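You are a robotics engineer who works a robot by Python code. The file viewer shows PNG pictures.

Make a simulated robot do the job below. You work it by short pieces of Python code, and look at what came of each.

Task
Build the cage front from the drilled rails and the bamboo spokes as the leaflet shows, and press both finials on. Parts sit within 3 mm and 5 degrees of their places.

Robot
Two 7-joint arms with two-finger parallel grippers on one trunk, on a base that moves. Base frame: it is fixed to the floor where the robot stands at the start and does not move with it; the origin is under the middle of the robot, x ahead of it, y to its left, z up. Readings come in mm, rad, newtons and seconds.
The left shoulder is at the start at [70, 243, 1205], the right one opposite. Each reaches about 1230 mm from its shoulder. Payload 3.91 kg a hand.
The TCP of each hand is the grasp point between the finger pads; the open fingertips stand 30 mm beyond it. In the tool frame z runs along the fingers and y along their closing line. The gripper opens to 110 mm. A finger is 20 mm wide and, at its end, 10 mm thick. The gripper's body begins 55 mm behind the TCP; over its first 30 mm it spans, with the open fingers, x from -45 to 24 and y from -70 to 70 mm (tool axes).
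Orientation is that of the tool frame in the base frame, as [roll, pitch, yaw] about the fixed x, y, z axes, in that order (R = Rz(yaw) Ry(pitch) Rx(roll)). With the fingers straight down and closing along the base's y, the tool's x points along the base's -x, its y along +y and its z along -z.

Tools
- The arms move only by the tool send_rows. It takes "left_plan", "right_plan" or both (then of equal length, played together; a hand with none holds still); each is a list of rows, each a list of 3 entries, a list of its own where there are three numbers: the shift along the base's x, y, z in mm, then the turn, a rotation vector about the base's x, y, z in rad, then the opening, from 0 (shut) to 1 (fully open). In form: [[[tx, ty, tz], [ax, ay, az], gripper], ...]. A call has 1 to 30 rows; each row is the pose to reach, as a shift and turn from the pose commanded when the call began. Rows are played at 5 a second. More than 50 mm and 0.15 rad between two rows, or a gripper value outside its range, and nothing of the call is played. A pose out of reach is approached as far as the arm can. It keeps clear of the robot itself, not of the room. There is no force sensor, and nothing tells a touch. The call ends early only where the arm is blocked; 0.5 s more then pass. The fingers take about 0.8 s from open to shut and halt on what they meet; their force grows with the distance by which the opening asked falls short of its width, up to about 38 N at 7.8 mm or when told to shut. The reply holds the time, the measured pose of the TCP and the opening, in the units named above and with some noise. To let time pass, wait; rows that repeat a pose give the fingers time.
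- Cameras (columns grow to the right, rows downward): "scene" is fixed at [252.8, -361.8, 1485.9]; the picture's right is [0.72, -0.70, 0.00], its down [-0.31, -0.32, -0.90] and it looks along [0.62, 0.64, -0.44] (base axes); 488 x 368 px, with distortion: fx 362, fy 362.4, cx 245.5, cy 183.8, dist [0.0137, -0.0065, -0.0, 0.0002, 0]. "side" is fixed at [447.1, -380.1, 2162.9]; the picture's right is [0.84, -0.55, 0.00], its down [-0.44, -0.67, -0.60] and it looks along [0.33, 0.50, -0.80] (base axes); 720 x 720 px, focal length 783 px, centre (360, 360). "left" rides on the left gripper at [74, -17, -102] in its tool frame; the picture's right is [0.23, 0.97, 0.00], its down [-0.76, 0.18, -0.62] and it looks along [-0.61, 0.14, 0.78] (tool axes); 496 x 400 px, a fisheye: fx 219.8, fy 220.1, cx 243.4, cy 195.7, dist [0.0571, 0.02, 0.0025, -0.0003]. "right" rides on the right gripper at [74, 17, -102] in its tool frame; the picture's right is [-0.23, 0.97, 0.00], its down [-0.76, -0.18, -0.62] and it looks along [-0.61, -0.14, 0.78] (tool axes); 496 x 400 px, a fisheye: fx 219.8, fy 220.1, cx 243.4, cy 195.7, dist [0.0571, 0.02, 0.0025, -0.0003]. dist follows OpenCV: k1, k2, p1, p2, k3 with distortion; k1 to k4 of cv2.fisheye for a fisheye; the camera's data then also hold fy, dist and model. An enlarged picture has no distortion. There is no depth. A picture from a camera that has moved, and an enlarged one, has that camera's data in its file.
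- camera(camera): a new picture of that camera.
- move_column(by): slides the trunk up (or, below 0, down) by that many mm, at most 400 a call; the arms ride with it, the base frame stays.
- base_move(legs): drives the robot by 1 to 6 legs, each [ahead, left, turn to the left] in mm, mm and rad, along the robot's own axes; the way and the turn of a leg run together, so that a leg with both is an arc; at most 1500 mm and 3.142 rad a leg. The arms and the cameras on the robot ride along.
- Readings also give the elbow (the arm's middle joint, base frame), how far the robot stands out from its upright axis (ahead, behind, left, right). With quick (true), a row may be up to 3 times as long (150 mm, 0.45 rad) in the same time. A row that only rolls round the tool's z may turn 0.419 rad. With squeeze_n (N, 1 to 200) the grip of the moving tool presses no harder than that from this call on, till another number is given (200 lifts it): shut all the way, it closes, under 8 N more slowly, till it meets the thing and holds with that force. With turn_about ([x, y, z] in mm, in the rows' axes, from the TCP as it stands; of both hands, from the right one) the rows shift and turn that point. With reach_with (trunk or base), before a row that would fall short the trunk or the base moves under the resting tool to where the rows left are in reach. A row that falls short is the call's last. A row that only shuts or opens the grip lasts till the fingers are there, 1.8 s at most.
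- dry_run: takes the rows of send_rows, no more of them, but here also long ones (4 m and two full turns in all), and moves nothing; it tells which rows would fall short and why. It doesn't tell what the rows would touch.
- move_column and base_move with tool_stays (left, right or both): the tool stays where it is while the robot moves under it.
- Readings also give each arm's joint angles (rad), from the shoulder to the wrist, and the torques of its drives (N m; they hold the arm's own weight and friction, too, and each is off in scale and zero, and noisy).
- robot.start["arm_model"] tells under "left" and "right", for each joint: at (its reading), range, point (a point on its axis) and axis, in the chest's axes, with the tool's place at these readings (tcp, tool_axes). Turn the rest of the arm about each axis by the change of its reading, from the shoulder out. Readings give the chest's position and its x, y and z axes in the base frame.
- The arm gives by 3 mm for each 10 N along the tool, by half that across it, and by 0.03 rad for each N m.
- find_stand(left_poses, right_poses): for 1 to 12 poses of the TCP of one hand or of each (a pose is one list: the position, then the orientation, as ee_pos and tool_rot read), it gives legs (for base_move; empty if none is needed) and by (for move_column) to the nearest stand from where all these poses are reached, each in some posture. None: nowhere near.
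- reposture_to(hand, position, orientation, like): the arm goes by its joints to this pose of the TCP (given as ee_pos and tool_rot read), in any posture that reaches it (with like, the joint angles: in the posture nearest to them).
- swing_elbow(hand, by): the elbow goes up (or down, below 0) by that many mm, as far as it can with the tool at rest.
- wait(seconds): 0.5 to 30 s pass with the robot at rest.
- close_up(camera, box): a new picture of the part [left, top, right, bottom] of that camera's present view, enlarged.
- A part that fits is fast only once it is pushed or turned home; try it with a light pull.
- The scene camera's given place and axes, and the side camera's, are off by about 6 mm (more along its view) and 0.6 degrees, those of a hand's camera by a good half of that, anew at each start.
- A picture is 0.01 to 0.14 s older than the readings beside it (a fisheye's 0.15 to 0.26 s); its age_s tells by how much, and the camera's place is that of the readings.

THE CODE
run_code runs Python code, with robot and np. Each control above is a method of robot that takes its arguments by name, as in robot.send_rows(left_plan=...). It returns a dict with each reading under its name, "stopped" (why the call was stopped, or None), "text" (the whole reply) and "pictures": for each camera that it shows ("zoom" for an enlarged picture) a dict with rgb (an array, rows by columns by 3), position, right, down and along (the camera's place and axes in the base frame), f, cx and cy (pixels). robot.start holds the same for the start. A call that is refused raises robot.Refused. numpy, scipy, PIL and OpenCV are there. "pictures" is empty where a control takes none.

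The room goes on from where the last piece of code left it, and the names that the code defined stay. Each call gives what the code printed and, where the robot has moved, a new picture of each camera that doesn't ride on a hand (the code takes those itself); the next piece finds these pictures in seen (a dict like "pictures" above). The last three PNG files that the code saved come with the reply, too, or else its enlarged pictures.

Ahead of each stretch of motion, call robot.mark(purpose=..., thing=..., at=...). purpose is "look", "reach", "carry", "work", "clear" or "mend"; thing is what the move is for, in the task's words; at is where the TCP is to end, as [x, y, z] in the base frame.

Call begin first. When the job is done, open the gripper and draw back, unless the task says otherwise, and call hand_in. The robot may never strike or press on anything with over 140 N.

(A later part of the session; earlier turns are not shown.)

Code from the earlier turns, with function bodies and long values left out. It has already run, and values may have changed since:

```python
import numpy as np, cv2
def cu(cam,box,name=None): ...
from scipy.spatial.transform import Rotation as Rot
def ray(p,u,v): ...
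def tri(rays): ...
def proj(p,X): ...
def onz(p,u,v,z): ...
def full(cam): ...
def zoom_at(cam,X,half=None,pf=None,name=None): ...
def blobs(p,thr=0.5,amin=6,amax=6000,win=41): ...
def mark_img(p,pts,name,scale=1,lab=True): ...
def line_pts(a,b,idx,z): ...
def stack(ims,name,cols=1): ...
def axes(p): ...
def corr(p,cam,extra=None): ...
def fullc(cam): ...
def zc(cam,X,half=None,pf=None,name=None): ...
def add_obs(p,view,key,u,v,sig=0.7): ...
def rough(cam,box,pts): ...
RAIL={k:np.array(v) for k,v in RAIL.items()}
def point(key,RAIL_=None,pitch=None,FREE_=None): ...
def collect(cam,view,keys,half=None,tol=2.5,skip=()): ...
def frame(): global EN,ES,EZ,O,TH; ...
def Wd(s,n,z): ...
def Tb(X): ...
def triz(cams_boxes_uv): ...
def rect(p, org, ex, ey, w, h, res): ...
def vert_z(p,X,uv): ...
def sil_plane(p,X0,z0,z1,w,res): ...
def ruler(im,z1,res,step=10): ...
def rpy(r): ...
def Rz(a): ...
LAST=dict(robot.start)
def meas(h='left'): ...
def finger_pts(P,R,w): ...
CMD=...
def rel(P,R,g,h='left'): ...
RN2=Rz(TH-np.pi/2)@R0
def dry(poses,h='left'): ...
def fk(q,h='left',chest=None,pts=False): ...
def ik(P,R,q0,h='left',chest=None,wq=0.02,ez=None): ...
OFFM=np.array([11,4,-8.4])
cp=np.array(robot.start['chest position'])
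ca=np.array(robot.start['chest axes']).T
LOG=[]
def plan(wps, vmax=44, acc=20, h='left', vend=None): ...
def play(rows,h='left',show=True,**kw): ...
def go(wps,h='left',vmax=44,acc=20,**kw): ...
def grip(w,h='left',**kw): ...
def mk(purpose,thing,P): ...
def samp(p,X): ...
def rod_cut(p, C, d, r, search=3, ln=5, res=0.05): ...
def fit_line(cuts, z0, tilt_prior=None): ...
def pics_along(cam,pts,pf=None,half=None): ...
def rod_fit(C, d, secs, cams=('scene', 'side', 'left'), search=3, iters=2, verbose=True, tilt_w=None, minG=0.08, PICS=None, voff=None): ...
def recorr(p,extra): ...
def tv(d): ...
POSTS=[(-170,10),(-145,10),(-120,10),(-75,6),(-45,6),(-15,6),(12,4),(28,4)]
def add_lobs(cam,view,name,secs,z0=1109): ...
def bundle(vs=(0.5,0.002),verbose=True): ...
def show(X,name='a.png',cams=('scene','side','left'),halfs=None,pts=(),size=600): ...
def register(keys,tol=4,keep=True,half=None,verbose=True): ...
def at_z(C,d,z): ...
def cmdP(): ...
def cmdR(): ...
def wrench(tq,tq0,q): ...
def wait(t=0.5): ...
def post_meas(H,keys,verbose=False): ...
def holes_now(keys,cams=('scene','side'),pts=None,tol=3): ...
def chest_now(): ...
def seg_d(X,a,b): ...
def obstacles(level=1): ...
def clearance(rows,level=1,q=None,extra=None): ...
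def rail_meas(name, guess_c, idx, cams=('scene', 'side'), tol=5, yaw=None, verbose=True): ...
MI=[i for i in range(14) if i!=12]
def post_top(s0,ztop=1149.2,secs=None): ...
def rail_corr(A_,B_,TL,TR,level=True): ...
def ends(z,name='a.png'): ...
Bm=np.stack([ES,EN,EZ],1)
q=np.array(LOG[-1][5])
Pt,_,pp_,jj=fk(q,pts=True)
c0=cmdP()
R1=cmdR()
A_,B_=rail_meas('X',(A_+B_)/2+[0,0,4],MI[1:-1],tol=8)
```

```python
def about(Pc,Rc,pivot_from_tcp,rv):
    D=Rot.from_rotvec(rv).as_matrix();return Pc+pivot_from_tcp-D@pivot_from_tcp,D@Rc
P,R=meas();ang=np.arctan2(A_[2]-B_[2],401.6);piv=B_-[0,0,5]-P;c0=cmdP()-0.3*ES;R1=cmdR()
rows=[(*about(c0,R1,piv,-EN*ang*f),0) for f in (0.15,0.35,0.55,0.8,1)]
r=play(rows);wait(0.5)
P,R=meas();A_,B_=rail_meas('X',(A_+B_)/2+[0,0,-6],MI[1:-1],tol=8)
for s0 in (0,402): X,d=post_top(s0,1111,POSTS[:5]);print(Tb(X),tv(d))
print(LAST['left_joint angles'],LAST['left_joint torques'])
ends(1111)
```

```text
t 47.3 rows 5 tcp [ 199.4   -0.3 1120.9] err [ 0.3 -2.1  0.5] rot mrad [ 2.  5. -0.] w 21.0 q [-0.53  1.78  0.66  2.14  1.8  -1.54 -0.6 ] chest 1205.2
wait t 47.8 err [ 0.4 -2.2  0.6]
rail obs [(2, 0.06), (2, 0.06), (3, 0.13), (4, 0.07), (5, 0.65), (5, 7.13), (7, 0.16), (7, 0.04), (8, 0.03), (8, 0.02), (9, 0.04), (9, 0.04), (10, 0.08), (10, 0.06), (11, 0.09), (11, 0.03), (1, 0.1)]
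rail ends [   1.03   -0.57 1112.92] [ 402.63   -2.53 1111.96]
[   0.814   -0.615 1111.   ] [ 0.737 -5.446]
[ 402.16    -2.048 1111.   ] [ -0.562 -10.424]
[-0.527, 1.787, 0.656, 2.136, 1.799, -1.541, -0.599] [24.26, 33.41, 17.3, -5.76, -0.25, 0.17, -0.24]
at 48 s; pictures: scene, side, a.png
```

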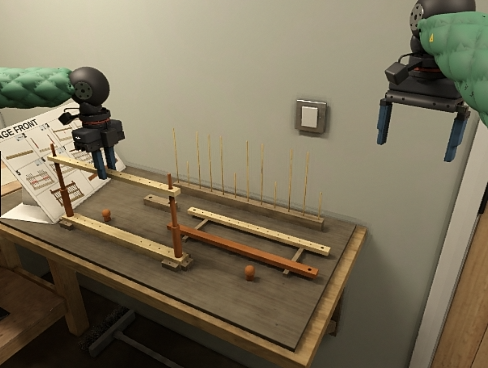

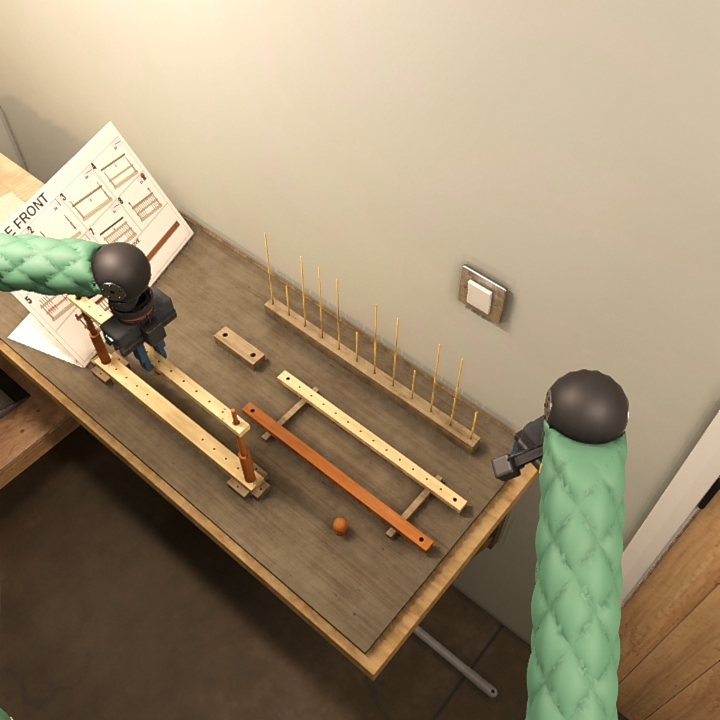

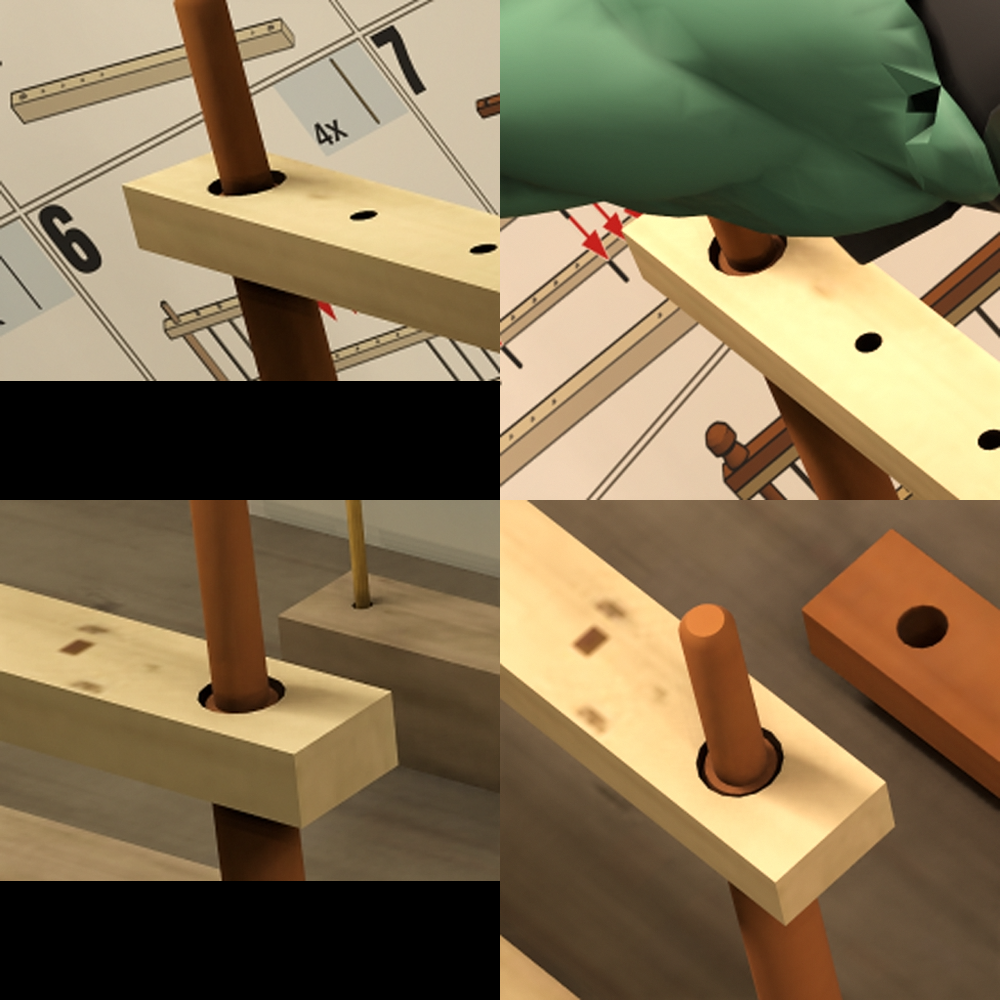

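```python
mk('carry','middle rail',Wd(201,0,1031))
sh,dR=rail_corr(A_,B_,Wd(0.15,0.55,1111),Wd(402.0,0.0,1111))
c0=cmdP()+sh;R1=dR@cmdR()
r=play([(c0+[0,0,-z],R1,0) for z in (2,7,16,28,40,50,55)])
P,R=meas();A_,B_=rail_meas('X',P+[0,0,-9],MI[1:-1],tol=8)
for s0 in (0,402): X,d=post_top(s0,1060,POSTS[:3]+POSTS[5:]);print(Tb(X),tv(d))
print(LAST['left_joint angles'],LAST['left_joint torques'])
```

```text
shift -0.75 1.82 turn mrad -2.4 3.5
t 49.7 rows 7 tcp [ 199.2    0.9 1067.5] err [ 0.8 -2.8  2.1] rot mrad [ 2.  1. -1.] w 21.0 q [-0.6   1.78  0.63  2.15  1.73 -1.46 -0.59] chest 1205.7
rail obs [(1, 0.03), (1, 0.12), (2, 0.11), (2, 0.12), (3, 0.05), (4, 0.03), (5, 0.47), (7, 0.03), (7, 0.09), (8, 0.1), (8, 0.12), (9, 0.13), (9, 0.08), (10, 0.09), (10, 0.1), (11, 0.01), (11, 0.07)]
rail ends [   1.62    0.97 1058.06] [ 403.22    1.06 1059.23]
[   0.715    1.161 1060.   ] [2.29  4.905]
[ 403.002    0.986 1060.   ] [6.258 6.671]
[-0.6, 1.775, 0.63, 2.149, 1.731, -1.461, -0.592] [25.47, 31.77, 17.53, -4.78, -0.32, -0.05, -0.2]
at 50 s; pictures: scene, side, 609_zoom.png, 611_zoom.png, 612_zoom.png
```

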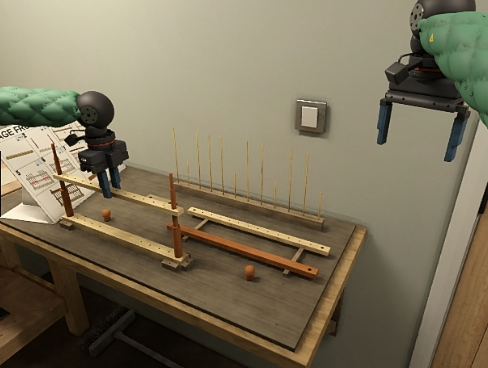

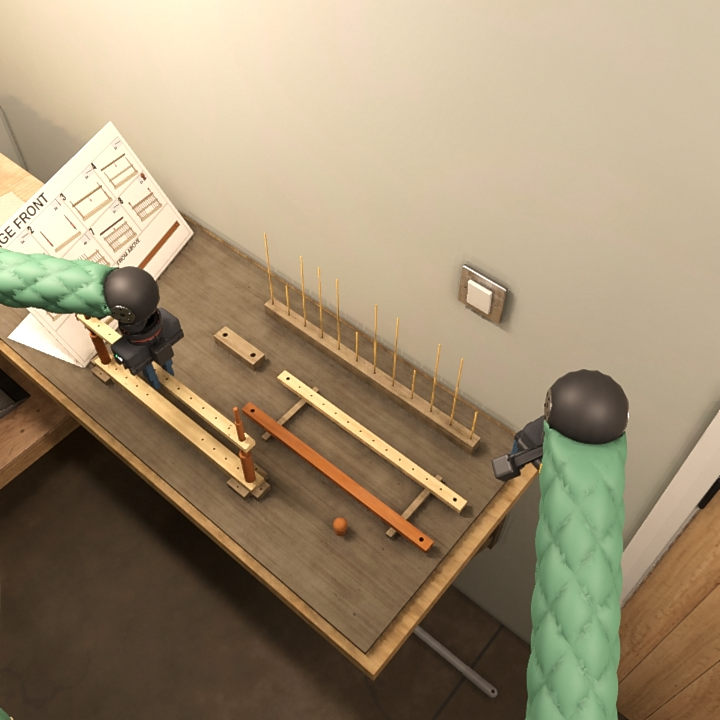

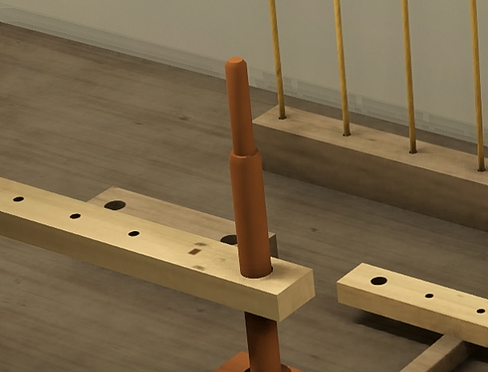

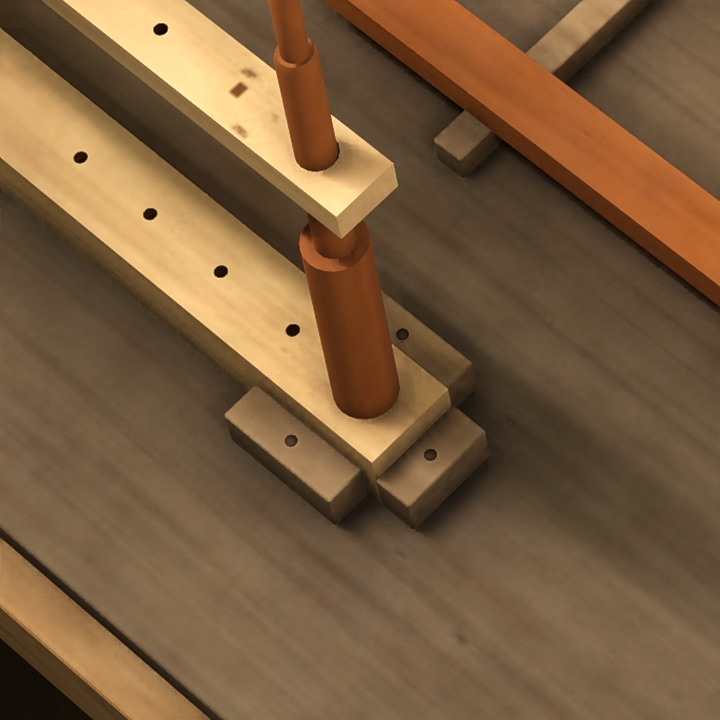

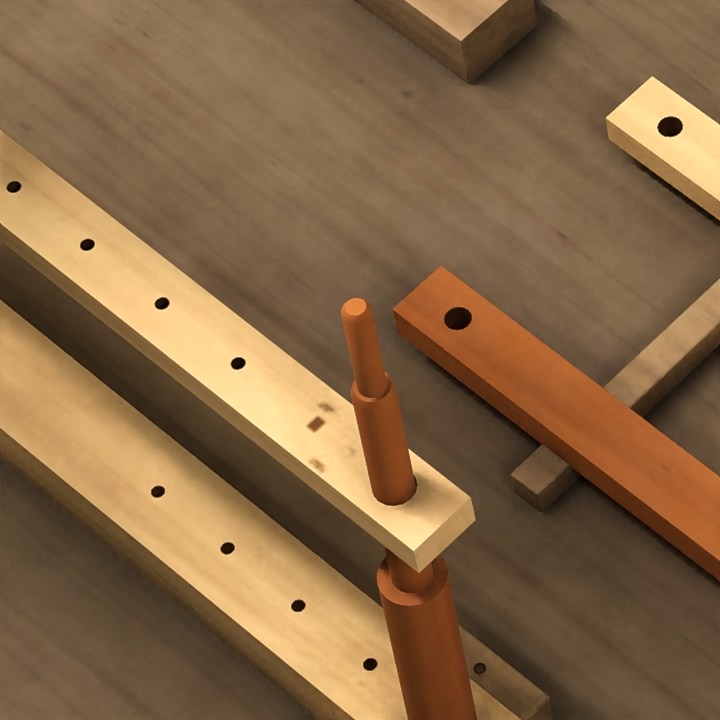

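```python
sh,dR=rail_corr(A_,B_,Wd(0.2,0.5,1021),Wd(401.9,0.1,1021))
c0=cmdP()+sh;R1=cmdR()
r=play([(c0+[0,0,-z],R1,0) for z in (4,13,23,31,35.5,37.5)])
P,R=meas();A_,B_=rail_meas('X',P+[0,0,-9],MI[1:-1],tol=8)
GU=point(('U',6.5));GU[2]=930;print(Tb(GU))
for s0 in (503,498,493,488):
    print(s0,dry([(Wd(201,0,1110),RN2),(Wd(s0,205,1060),RN2),(Wd(s0,205,928),RN2),(Wd(s0,205,1000),RN2),(Wd(330,130,1215),RN2),(Wd(186,0,1200),RN2)])[:130])
```

```text
shift -1.37 -0.72 turn mrad 2.9 -1.2
t 51.2 rows 6 tcp [ 198.6    0.5 1030.9] err [ 1.6 -2.5  3. ] rot mrad [ 2.  3. -1.] w 21.0 q [-0.64  1.77  0.59  2.15  1.69 -1.4  -0.59] chest 1205.8
rail obs [(1, 0.05), (1, 0.1), (2, 0.02), (2, 0.04), (3, 0.07), (4, 0.04), (5, 0.69), (7, 0.1), (7, 0.05), (8, 0.02), (8, 0.02), (9, 0.08), (9, 0.01), (10, 0.05), (10, 0.03), (11, 0.05), (11, 0.01)]
rail ends [  -0.58    0.51 1023.12] [ 401.03    0.8  1022.95]
[503.843 202.608 930.   ]
503 left hand would fall short: row 3 (row 3: joint 1, 2 at its end (1 is at the shoulder); short by 30.0 mm and 0.0 rad; another post
498 left hand would fall short: row 3 (row 3: joint 1, 2 at its end (1 is at the shoulder); short by 22.0 mm and 0.0 rad; another post
493 left hand would fall short: row 3 (row 3: joint 1, 2 at its end (1 is at the shoulder); short by 12.0 mm and 0.0 rad; another post
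488 left hand would fall short: row 3 (row 3: joint 1, 2 at its end (1 is at the shoulder); short by 6.0 mm and 0.0 rad; another postu
at 51 s; pictures: scene, side, 618_zoom.png, 620_zoom.png, 621_zoom.png
```

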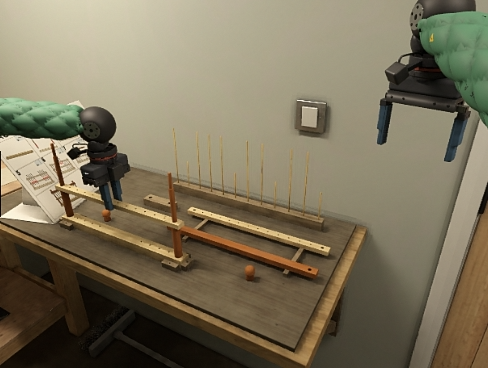

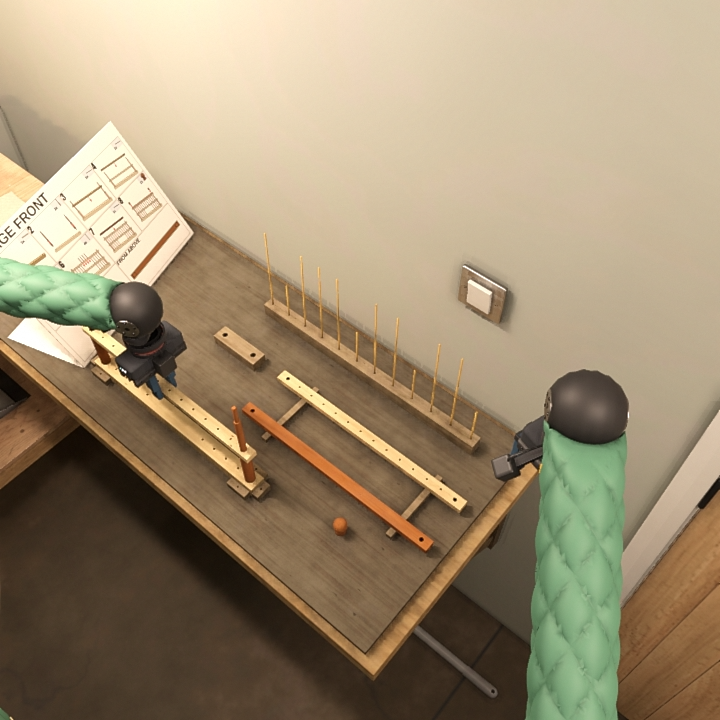

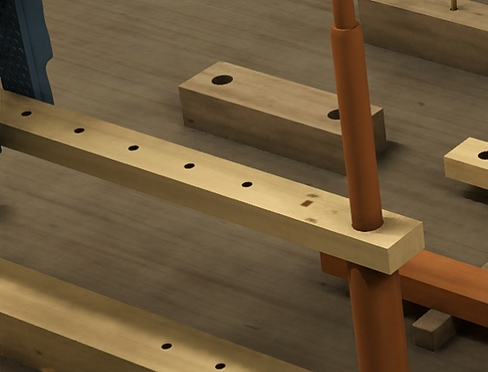

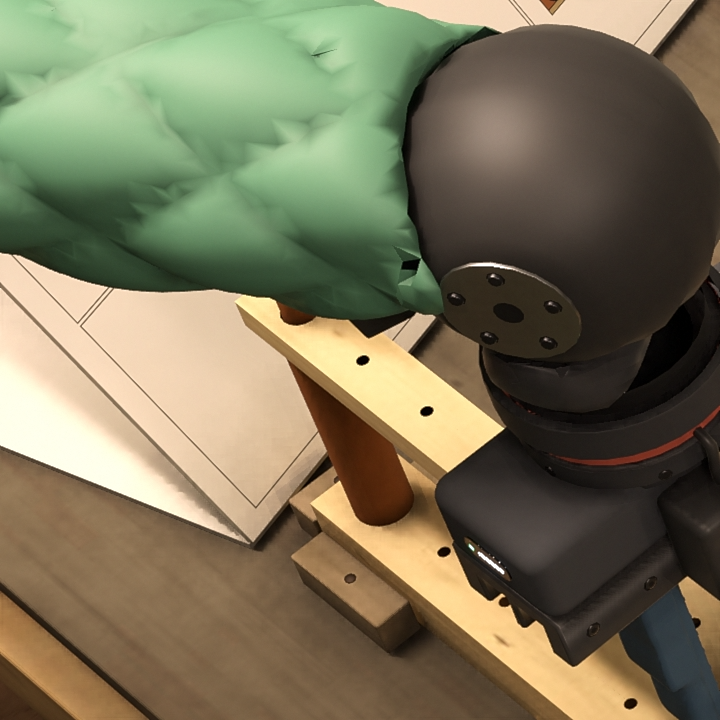

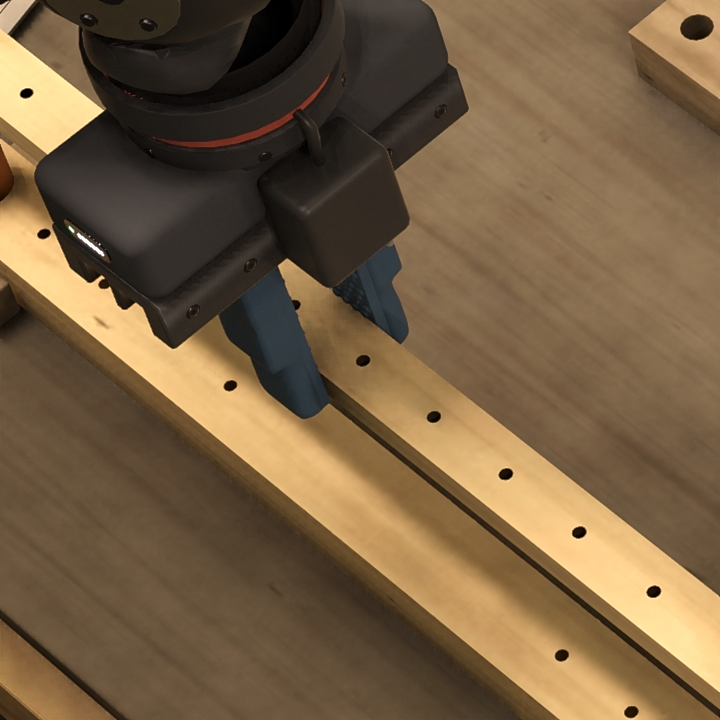

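```python
RAIL['M2']=np.array([*Wd(0.2,0.55,1023.1),RAIL['B'][3]])
RU=Rot.from_rotvec(-0.2*EN).as_matrix()@RN2
def tcp_for(X,R,depth): return X-R[:,2]*depth     # TCP so that point X lies depth beyond it
BIAS=2.3*EN-0.6*ES+np.array([0,0,-1.8])
GU=tcp_for(point(('U',6.5))+[0,0,-5],RU,13)
c0=cmdP();R1=cmdR()
rows=[(c0+[0,0,1.2],R1,28/110),(c0+[0,0,2],R1,36/110)]
sv=CMD['left'];CMD['left']=list(rows[-1])
rows2=plan([(c0+[0,0,50],R1,36/110,22),(Wd(290,150,1085),RU,38/110,90),(GU+BIAS+[0,0,75],RU,38/110,45),(GU+BIAS,RU,38/110,0,16)])
CMD['left']=sv
o=clearance(rows2);print(len(rows2))
t=robot.dry_run(left_plan=[rel(*x) for x in rows2[-30:]])['text'];print(t)
assert 'every row' in t and o[:,:3].min()>25
mk('clear','middle rail',c0+[0,0,50]);play(rows)
mk('reach','upper rail',GU);play(rows2)
print(Tb(GU))
ps=show(point(('U',6.5)),cams=('scene','left'),halfs={'left':70,'scene':20})
A_,B_=rail_meas('X',Wd(201,0.5,1023),MI[1:-1],tol=3)
for s0 in (0,402): X,d=post_top(s0,1151,POSTS[1:]);print(Tb(X),tv(d))
```

```text
min clearance forearm/body/camera/fingers [ 95.  91.  88. 133.] ik err 0.0 q end [-1.15  2.52  0.75  1.58  2.1  -0.87 -0.65]
17
every row is in reach
t 52.0 rows 2 tcp [ 198.2    1.7 1031.1] err [ 1.2 -1.3  1.2] rot mrad [ 0.  1. -1.] w 36.1 q [-0.63  1.77  0.59  2.15  1.69 -1.41 -0.59] chest 1205.6
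t 55.8 rows 17 tcp [500.4 203.1 926.8] err [-0.3 -1.8 -0.6] rot mrad [-1.  2. -1.] w 38.1 q [-1.14  2.52  0.73  1.59  2.1  -0.86 -0.65] chest 1204.6
[501.26  202.608 929.168]
rail obs [(1, 0.04), (1, 0.04), (2, 0.09), (2, 0.05), (3, 0.08), (3, 0.03), (4, 0.1), (4, 0.01), (5, 0.09), (5, 0.01), (6, 0.06), (6, 0.03), (7, 0.03), (7, 0.04), (8, 0.02), (8, 0.01), (9, 0.05), (9, 0.01), (10, 0.1), (10, 0.04), (11, 0.18), (11, 0.04)]
rail ends [   0.32    0.16 1023.1 ] [ 401.93    0.23 1023.08]
[   0.415    0.388 1151.   ] [-1.388  0.436]
[ 402.168   -0.128 1151.   ] [ 1.425 -1.479]
at 56 s; pictures: scene, side, a.png
```

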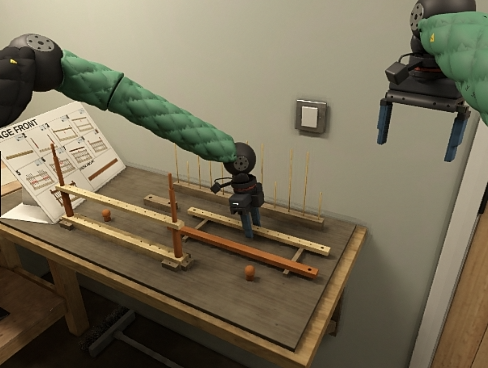

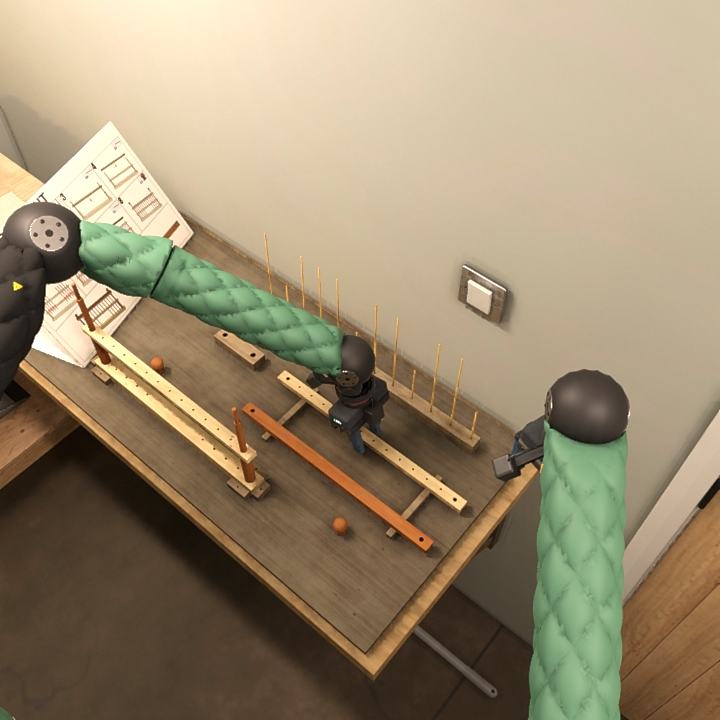

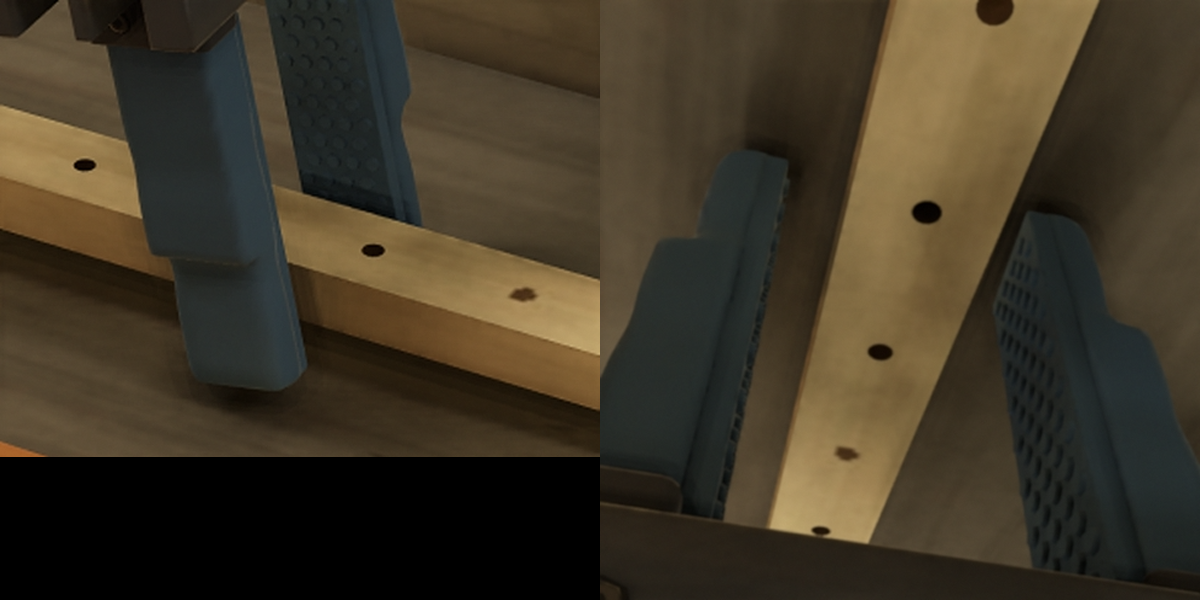

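```python
RAIL['M2']=np.array([*A_,np.arctan2(*(B_-A_)[1::-1])])
r=grip(0);assert 19<r['left_width']<23
P,R=meas();offU=point(('U',6.5))-P;print('rail top centre from tcp',offU@Bm)
TL=Wd(0.3,0.4,1151);TR=Wd(402.1,-0.1,1151);mid=(TL+TR)/2
Bn=2.0*EN-1.8*ES+[0,0,-1.2]
Ph=mid+[0,0,15]-offU+Bn
RU2=Rot.from_rotvec([0,0,-0.003]).as_matrix()@RU
mk('carry','upper rail',Ph-[0,0,42])
c0=cmdP()
rows=plan([(c0+[0,0,70]-10*ES,RU,0,45,30),(Wd(330,150,1215),RU,0,70),(Ph+[0,0,30],RU2,0,18),(Ph,RU2,0,0,9)],vmax=42,acc=14)
o=clearance(rows[2:]);print(len(rows))
r=play(rows);wait(0.7)
UI=[i for i in range(14) if i!=8]
P,R=meas();A_,B_=rail_meas('X',P+offU,UI)
for s0 in (0,402): X,d=post_top(s0,1151,POSTS[1:-1]);print(Tb(X),tv(d))
ends(1155)
```

```text
t 56.5 rows 1 tcp [500.4 203.5 926.6] err [-0.2 -1.4 -0.8] rot mrad [-3. -0. -2.] w 21.2 q [-1.14  2.52  0.74  1.59  2.1  -0.86 -0.65] chest 1204.4
rail top centre from tcp [ 3.425 -0.94  -5.173]
min clearance forearm/body/camera/fingers [119. 105. 109. 136.] ik err 0.0 q end [-0.38  1.74  0.61  2.09  1.95 -1.52 -0.66]
19
t 61.3 rows 19 tcp [ 197.9    1.4 1174.7] err [ 1.9 -1.7  4.7] rot mrad [-1.  2.  2.] w 21.2 q [-0.35  1.76  0.58  2.09  1.95 -1.5  -0.66] chest 1205.8
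wait t 62.0 err [ 1.9 -1.8  4.7]
rail obs [(0, 0.07), (0, 0.04), (4, 0.05), (7, 0.11), (7, 0.04), (9, 0.15), (9, 0.02), (10, 0.07), (10, 0.03), (11, 0.07), (11, 0.03), (12, 0.08), (12, 0.02), (13, 0.1), (13, 0.05), (1, 0.04)]
rail ends [   1.63    0.28 1166.31] [ 403.23    0.57 1166.07]
[  -0.59     1.016 1151.   ] [-8.84   5.076]
[ 402.415   -0.41  1151.   ] [ 3.21  -3.329]
at 62 s; pictures: scene, side, a.png
```

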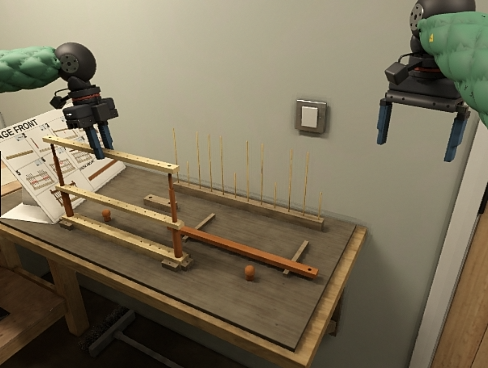

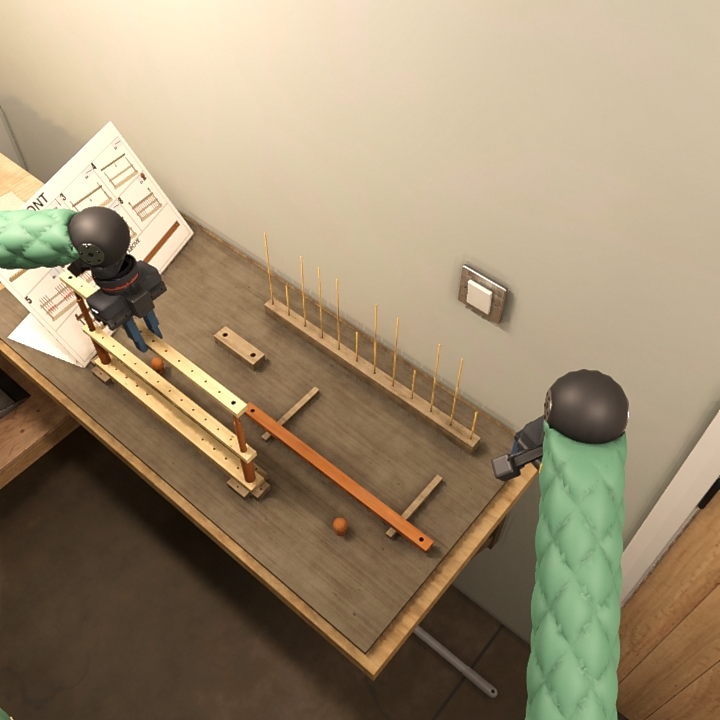

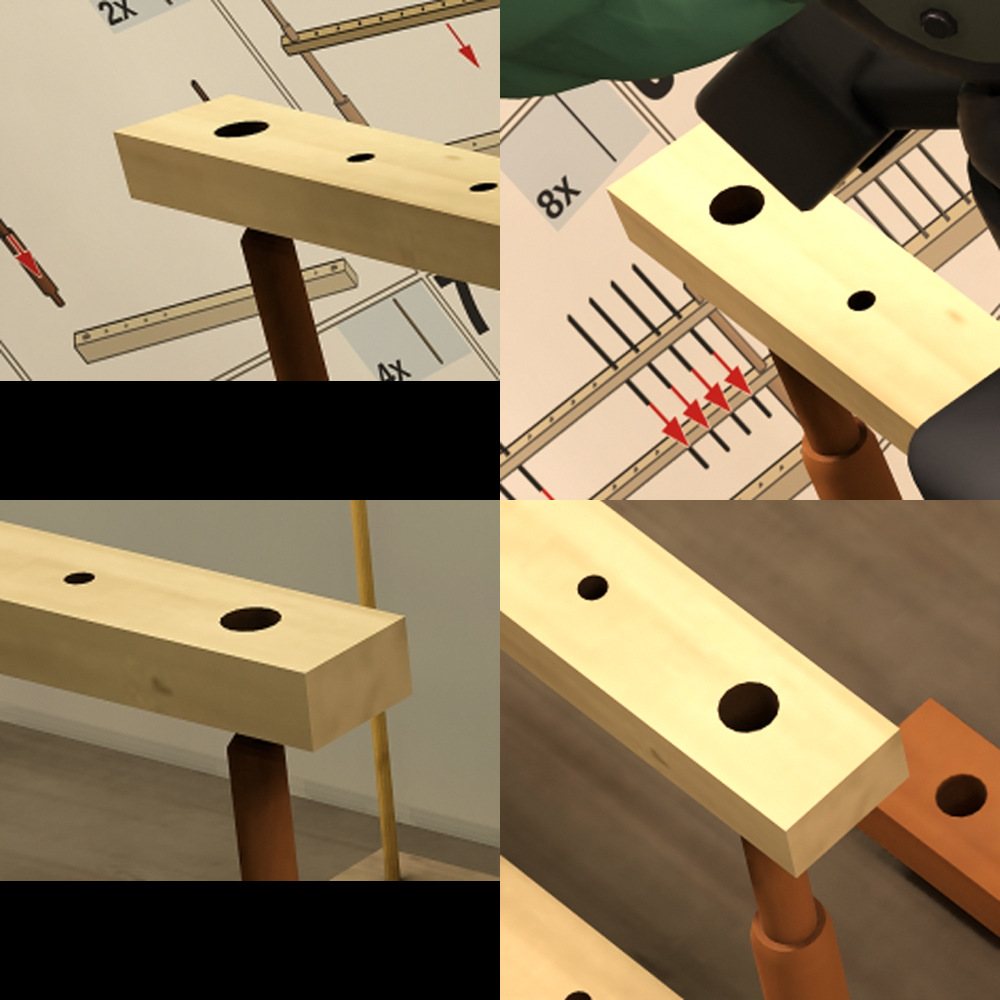

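```python
sh,dR=rail_corr(A_,B_,TL,TR,level=False)
c0=cmdP()+sh;R1=dR@cmdR()
r=play([(c0+[0,0,-1.5],R1,0),(c0+[0,0,-3],R1,0)]);wait(0.5)
P,R=meas();A_,B_=rail_meas('X',P+offU+[0,0,-3],UI);print(LAST['left_joint angles'],LOG[-3][5])
```

```text
shift -1.23 -0.28 turn mrad 0.0 -2.0
t 62.9 rows 2 tcp [ 195.9    1.2 1171.7] err [ 1.1 -1.6  4.7] rot mrad [-1.  0.  4.] w 21.2 q [-0.35  1.75  0.57  2.09  1.95 -1.51 -0.66] chest 1205.8
wait t 63.4 err [ 1.3 -1.6  4.4]
rail obs [(0, 0.08), (0, 0.1), (1, 0.24), (1, 0.12), (4, 0.17), (7, 0.11), (7, 0.09), (9, 0.13), (9, 0.07), (10, 0.06), (10, 0.05), (11, 0.06), (11, 0.05), (12, 0.04), (12, 0.06), (13, 0.06), (13, 0.05)]
rail ends [  -0.89   -0.51 1163.27] [ 400.71   -0.18 1163.1 ]
[-0.351, 1.754, 0.574, 2.094, 1.946, -1.506, -0.658] [-0.354, 1.763, 0.578, 2.091, 1.953, -1.503, -0.656]
at 63 s; pictures: scene, side, 693_zoom.png, 694_zoom.png, 695_zoom.png
```

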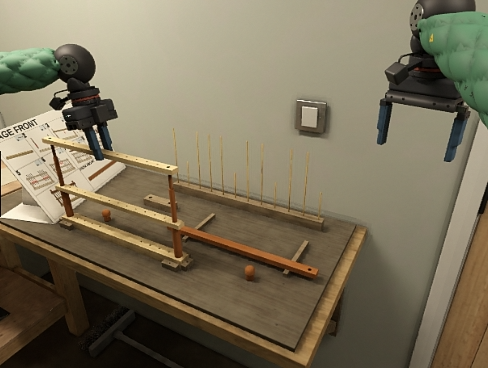

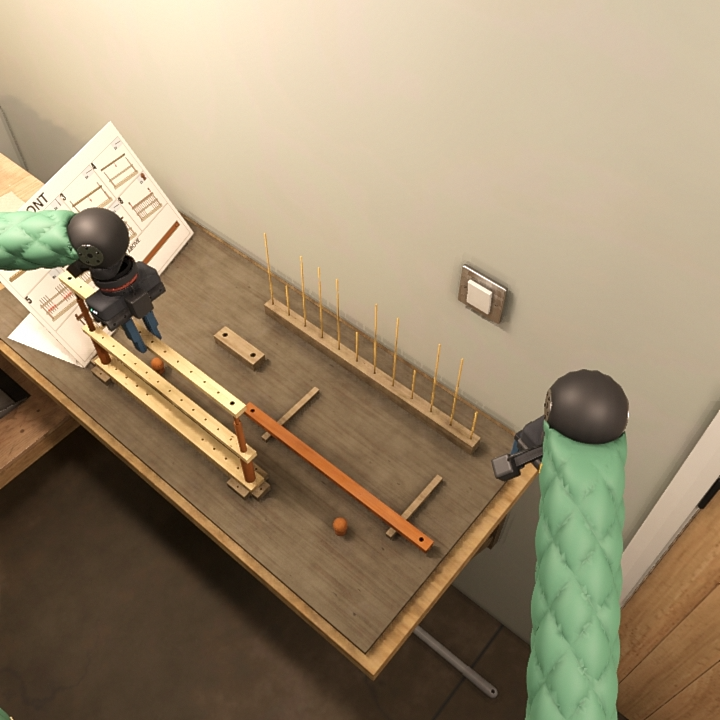

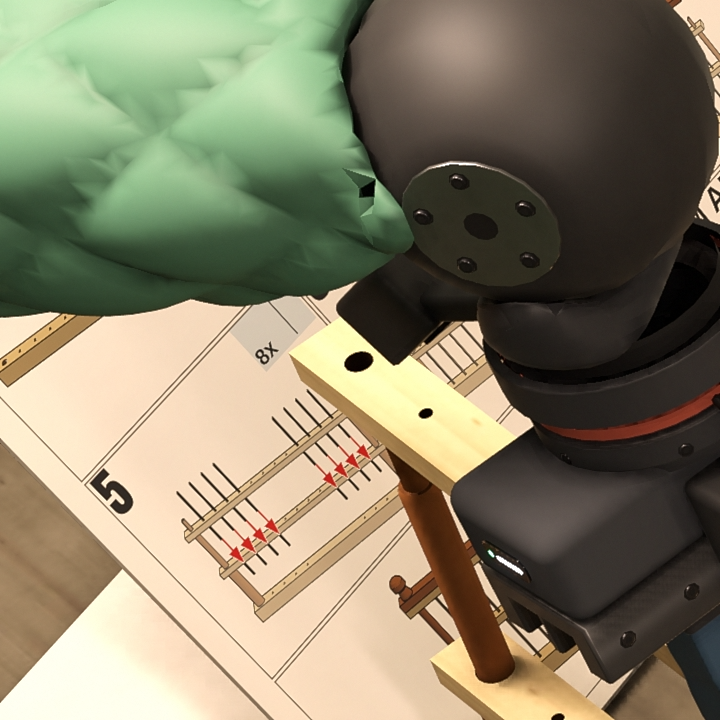

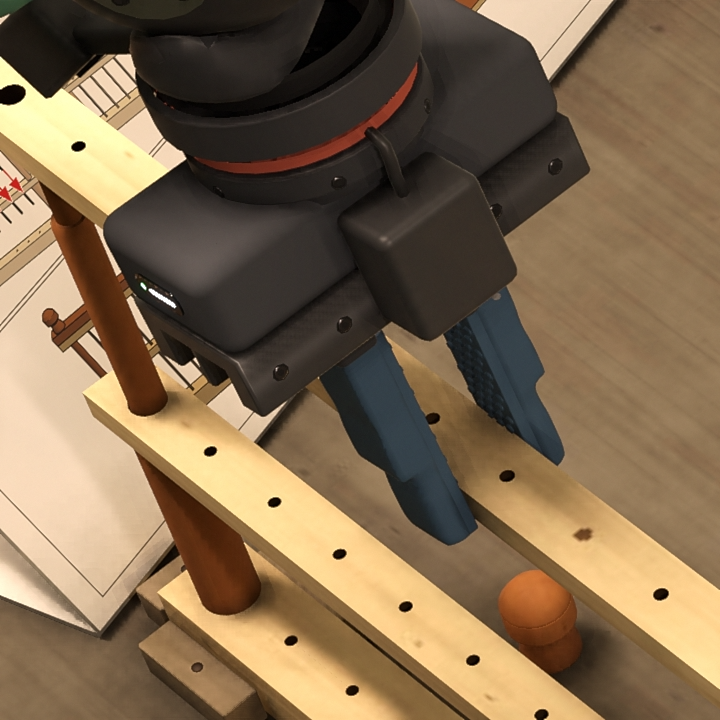

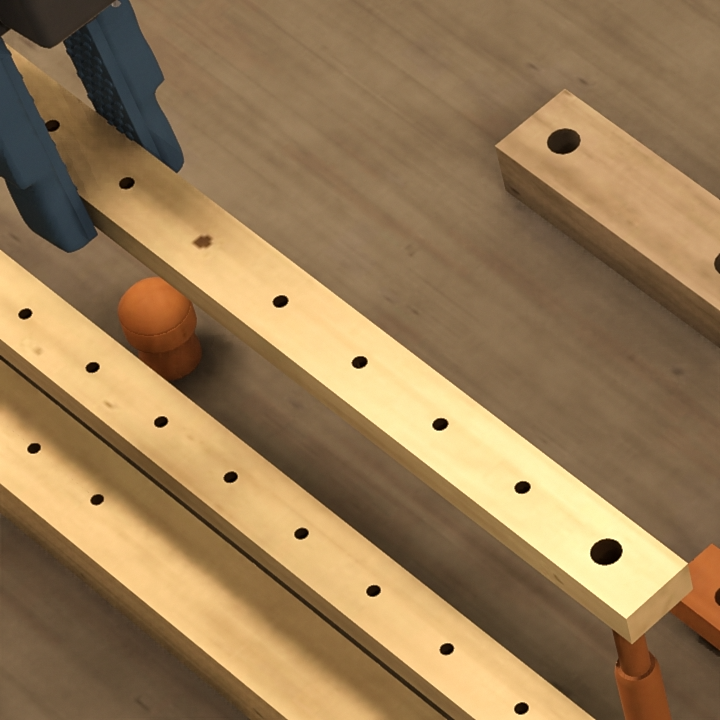

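```python
def jac(q):
    Pt,_,pp_,jj=fk(q,pts=True);return np.array([np.concatenate([np.cross(a,Pt-p_),a*200]) for a,p_ in zip(jj,pp_)]).T
for a,b in zip(LOG[:-1],LOG[1:]):
    dP=b[1]-a[1];dr=Rot.from_matrix(b[2]@a[2].T).as_rotvec()
    if np.linalg.norm(dP)>60: continue
    qa,qb=np.array(a[5]),np.array(b[5]);J=jac((qa+qb)/2);mn=np.linalg.pinv(J)@np.concatenate([dP,dr*200]);N=np.linalg.svd(J)[2][-1];N=N*np.sign(N[0])
    dq=qb-qa;al=N@(dq-mn);got=J@dq
    print(b[0],'cmd',(dP@Bm).round(1),(dr@Bm*1000).round(0),'got-cmd',((got[:3]-dP)@Bm).round(1),'\n     dq',(dq*1000).round(0),'exp',((mn+al*N)*1000).round(0),'null',round(al*1000))
```

```text
4.9 cmd [0. 0. 0.] [0. 0. 0.] got-cmd [-0.   1.1  0.5] 
     dq [ 1.  0.  0.  1. -6.  5.  3.] exp [-0. -0.  1. -0. -1. -0.  0.] null -1
9.7 cmd [  0.3  -0.  -19. ] [0. 0. 0.] got-cmd [0.  0.8 3.4] 
     dq [ -6.  -7. -19.   7. -19.  22.   5.] exp [ -3.  -7. -28.   9. -19.  29.   5.] null -1
10.6 cmd [-1.8  1.  11. ] [0. 0. 0.] got-cmd [ 0.4 -1.6 -3.6] 
     dq [  7.   4.   4.  -5.  12. -10.  -5.] exp [  3.   3.  15.  -9.  10. -18.  -6.] null 2
11.1 cmd [0. 0. 0.] [0. 0. 0.] got-cmd [ 0.2  0.2 -0.3] 
     dq [ 0. -2.  1.  0. -2. -2.  0.] exp [ 1. -1. -0. -0. -1. -1.  0.] null 2
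12.7 cmd [ -0.4   0.8 -13. ] [0. 0. 0.] got-cmd [ 0.8  1.2 -1.2] 
     dq [-10.  -9. -12.   3. -17.  18.   5.] exp [ -5.  -5. -17.   4. -13.  20.   2.] null -2
13.8 cmd [ -0.3  -0.5 -17. ] [0. 0. 0.] got-cmd [-0.8  0.8  5.1] 
     dq [  0.  -3. -21.   4. -12.  22.   2.] exp [ -2.  -5. -27.   7. -16.  26.   3.] null -1
15.1 cmd [0. 0. 5.] [ 0.  0. -0.] got-cmd [ 0.7 -1.  -3.6] 
     dq [ 2.  2.  0.  2.  3. -1.  0.] exp [ 1.  2.  7. -2.  5. -7. -1.] null 0
19.8 cmd [0. 0. 0.] [0. 0. 0.] got-cmd [ 0.8  1.1 -0.8] 
     dq [-4.  2.  2. -3.  1.  0. -2.] exp [-0. -0.  0. -0. -0. -0.  0.] null -1
23.5 cmd [0. 0. 0.] [0. 0. 0.] got-cmd [0.2 0.5 0.3] 
     dq [ 0.  1.  0. -1.  0.  0.  0.] exp [ 0.  0. -0.  0.  0.  0. -0.] null 0
24.9 cmd [ -0.1  -1.5 -14. ] [0. 0. 0.] got-cmd [ 0.4 -0.1  1.2] 
     dq [-12.   4. -10.  10. -18.  21.  12.] exp [-14.   2. -11.  10. -18.  22.  11.] null 3
26.1 cmd [  0.   0. -17.] [0. 0. 0.] got-cmd [-0.2  0.4  2.2] 
     dq [-16.   2. -11.   7. -22.  26.   9.] exp [-19.   4. -12.   7. -22.  27.  11.] null 3
27.0 cmd [0. 0. 5.] [ 0.  0. -0.] got-cmd [ 1.1  0.2 -1.6] 
     dq [ 2.  1.  4. -3.  7. -5. -4.] exp [ 6. -1.  3. -2.  7. -7. -3.] null 0
33.0 cmd [ -0.   -1.2 -37.7] [0. 0. 0.] got-cmd [ 0.5  0.1 -2. ] 
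     dq [ -9.  37. -75.  -5.  10.  88.  -2.] exp [ -6.  36. -75.  -5.  12.  85.  -1.] null 95
33.8 cmd [0. 0. 0.] [0. 0. 0.] got-cmd [-1.6  1.   0.3] 
     dq [ 0. -2.  0. -2.  2. -2. -2.] exp [-0. -0.  0. -0. -0. -0.  0.] null 0
38.9 cmd [0. 0. 0.] [0. 0. 0.] got-cmd [0. 0. 0.] 
     dq [0. 0. 0. 0. 0. 0. 0.] exp [0. 0. 0. 0. 0. 0. 0.] null 0
41.1 cmd [ -1.9   0.6 -40. ] [-0. -1. -3.] got-cmd [-1.8 -0.3 -0.9] 
     dq [-52. -30. -12.  22. -59.  38.   4.] exp [-53. -26. -10.  22. -56.  41.   2.] null -26
41.6 cmd [0. 0. 0.] [0. 0. 0.] got-cmd [0.3 0.2 0. ] 
     dq [0. 0. 0. 0. 0. 2. 1.] exp [ 0.  0. -0. -0.  0.  0. -0.] null 0
43.0 cmd [  0.9   1.1 -12. ] [ 0.  0. -4.] got-cmd [-0.2  2.7  0.6] 
     dq [-16.  10. -12.  -3. -14.  17.  -8.] exp [-13.   0. -11.   4. -14.  20.  -2.] null 4
43.5 cmd [0. 0. 0.] [0. 0. 0.] got-cmd [0. 0. 0.] 
     dq [0. 0. 0. 0. 0. 0. 0.] exp [0. 0. 0. 0. 0. 0. 0.] null 0
44.2 cmd [ 0.2 -2.8  0. ] [0. 0. 0.] got-cmd [-0.2 -1.1 -0.8] 
     dq [ 5. -7. -2.  9. -2. -3.  3.] exp [ 4. -4. -2.  6. -1. -3.  4.] null 2
44.7 cmd [0. 0. 0.] [0. 0. 0.] got-cmd [-0.8  0.6  0.2] 
     dq [ 0.  0.  0. -2.  0. -2.  0.] exp [-0. -0.  0.  0. -0. -0.  0.] null 0
45.4 cmd [0.3 0.5 5.5] [0. 0. 0.] got-cmd [ 0.9 -0.8 -0.1] 
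     dq [ 7. -1.  4. -2. 12.  0. -3.] exp [ 6.  4.  2. -4.  8. -5. -1.] null 3
46.0 cmd [0. 0. 0.] [0. 0. 0.] got-cmd [-0.2  0.3  0. ] 
     dq [ 0.  0.  0.  0. -2.  0.  0.] exp [-0. -0.  0.  0. -0. -0.  0.] null 0
47.3 cmd [-0.9  0.  -6.3] [ -0. -31.  -0.] got-cmd [ 0.5 -1.3 -1.6] 
     dq [ -3. -20.  -4.   5.  -1.  21.  -6.] exp [ -2. -19.  -3.   1.   2.  20.  -9.] null 3
47.8 cmd [0. 0. 0.] [0. 0. 0.] got-cmd [ 0.5 -0.   0.4] 
     dq [0. 2. 0. 0. 1. 0. 0.] exp [ 0.  0. -0. -0.  0.  0. -0.] null 0
49.7 cmd [ -0.8   1.8 -55. ] [-0. -2.  4.] got-cmd [1.5 1.1 2.3] 
     dq [-73. -12. -26.  13. -68.  80.   7.] exp [-73. -15. -29.  15. -71.  77.   7.] null -17
51.2 cmd [ -1.4  -0.7 -37.5] [0. 0. 0.] got-cmd [-1.   1.4  1.4] 
     dq [-35.  -2. -38.   3. -43.  56.   2.] exp [-36.  -3. -39.   7. -47.  59.   3.] null 14
52.0 cmd [0. 0. 2.] [0. 0. 0.] got-cmd [ 0.4 -1.4 -1.9] 
     dq [ 1. -1.  0.  3.  0. -2.  2.] exp [ 3. -0.  2. -0.  2. -3. -0.] null 0
56.5 cmd [0. 0. 0.] [0. 0. 0.] got-cmd [ 1.4 -0.2  0.4] 
     dq [-2.  0.  4. -1.  1. -2. -4.] exp [-1. -1.  1. -0. -1. -1.  1.] null -2
62.0 cmd [0. 0. 0.] [0. 0. 0.] got-cmd [0. 0. 0.] 
     dq [0. 0. 0. 0. 0. 0. 0.] exp [0. 0. 0. 0. 0. 0. 0.] null 0
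62.9 cmd [-1.2 -0.3 -3. ] [-0. -0. -2.] got-cmd [-1.6 -0.4  0. ] 
     dq [ 3. -9. -4.  2. -7. -5. -2.] exp [ 0. -5. -3.  2. -5.  0. -3.] null 1
63.4 cmd [0. 0. 0.] [0. 0. 0.] got-cmd [ 0.6 -0.2 -0.1] 
     dq [0. 0. 0. 1. 0. 2. 0.] exp [ 0.  0. -0. -0.  0.  0. -0.] null 0
at 63 s; pictures: none, as the robot has not moved
```

```python
c0=cmdP()+0.95*ES+0.4*EN;R1=Rot.from_rotvec([0,0,-0.001]).as_matrix()@cmdR()
r=play([(c0+[0,0,-z],R1,0) for z in (0.7,2,3.5,5,7)])
P,R=meas();A_,B_=rail_meas('X',P+offU+[0,0,-3],UI[1:-1]);print(LAST['left_joint angles'])
ends(1152)
```

```text
t 64.6 rows 5 tcp [ 197.3    1.6 1163. ] err [ 1.6 -1.6  3. ] rot mrad [-1.  0.  5.] w 21.2 q [-0.36  1.75  0.56  2.1   1.94 -1.49 -0.66] chest 1205.8
rail obs [(1, 0.13), (1, 0.05), (2, 0.04), (3, 0.13), (4, 0.07), (7, 0.14), (7, 0.06), (9, 0.06), (9, 0.05), (10, 0.07), (10, 0.05), (11, 0.05), (11, 0.04), (12, 0.04), (12, 0.04)]
rail ends [   0.3     0.34 1154.76] [ 401.9     0.64 1154.63]
[-0.36, 1.754, 0.565, 2.098, 1.937, -1.492, -0.658]
at 65 s; pictures: scene, side, a.png
```

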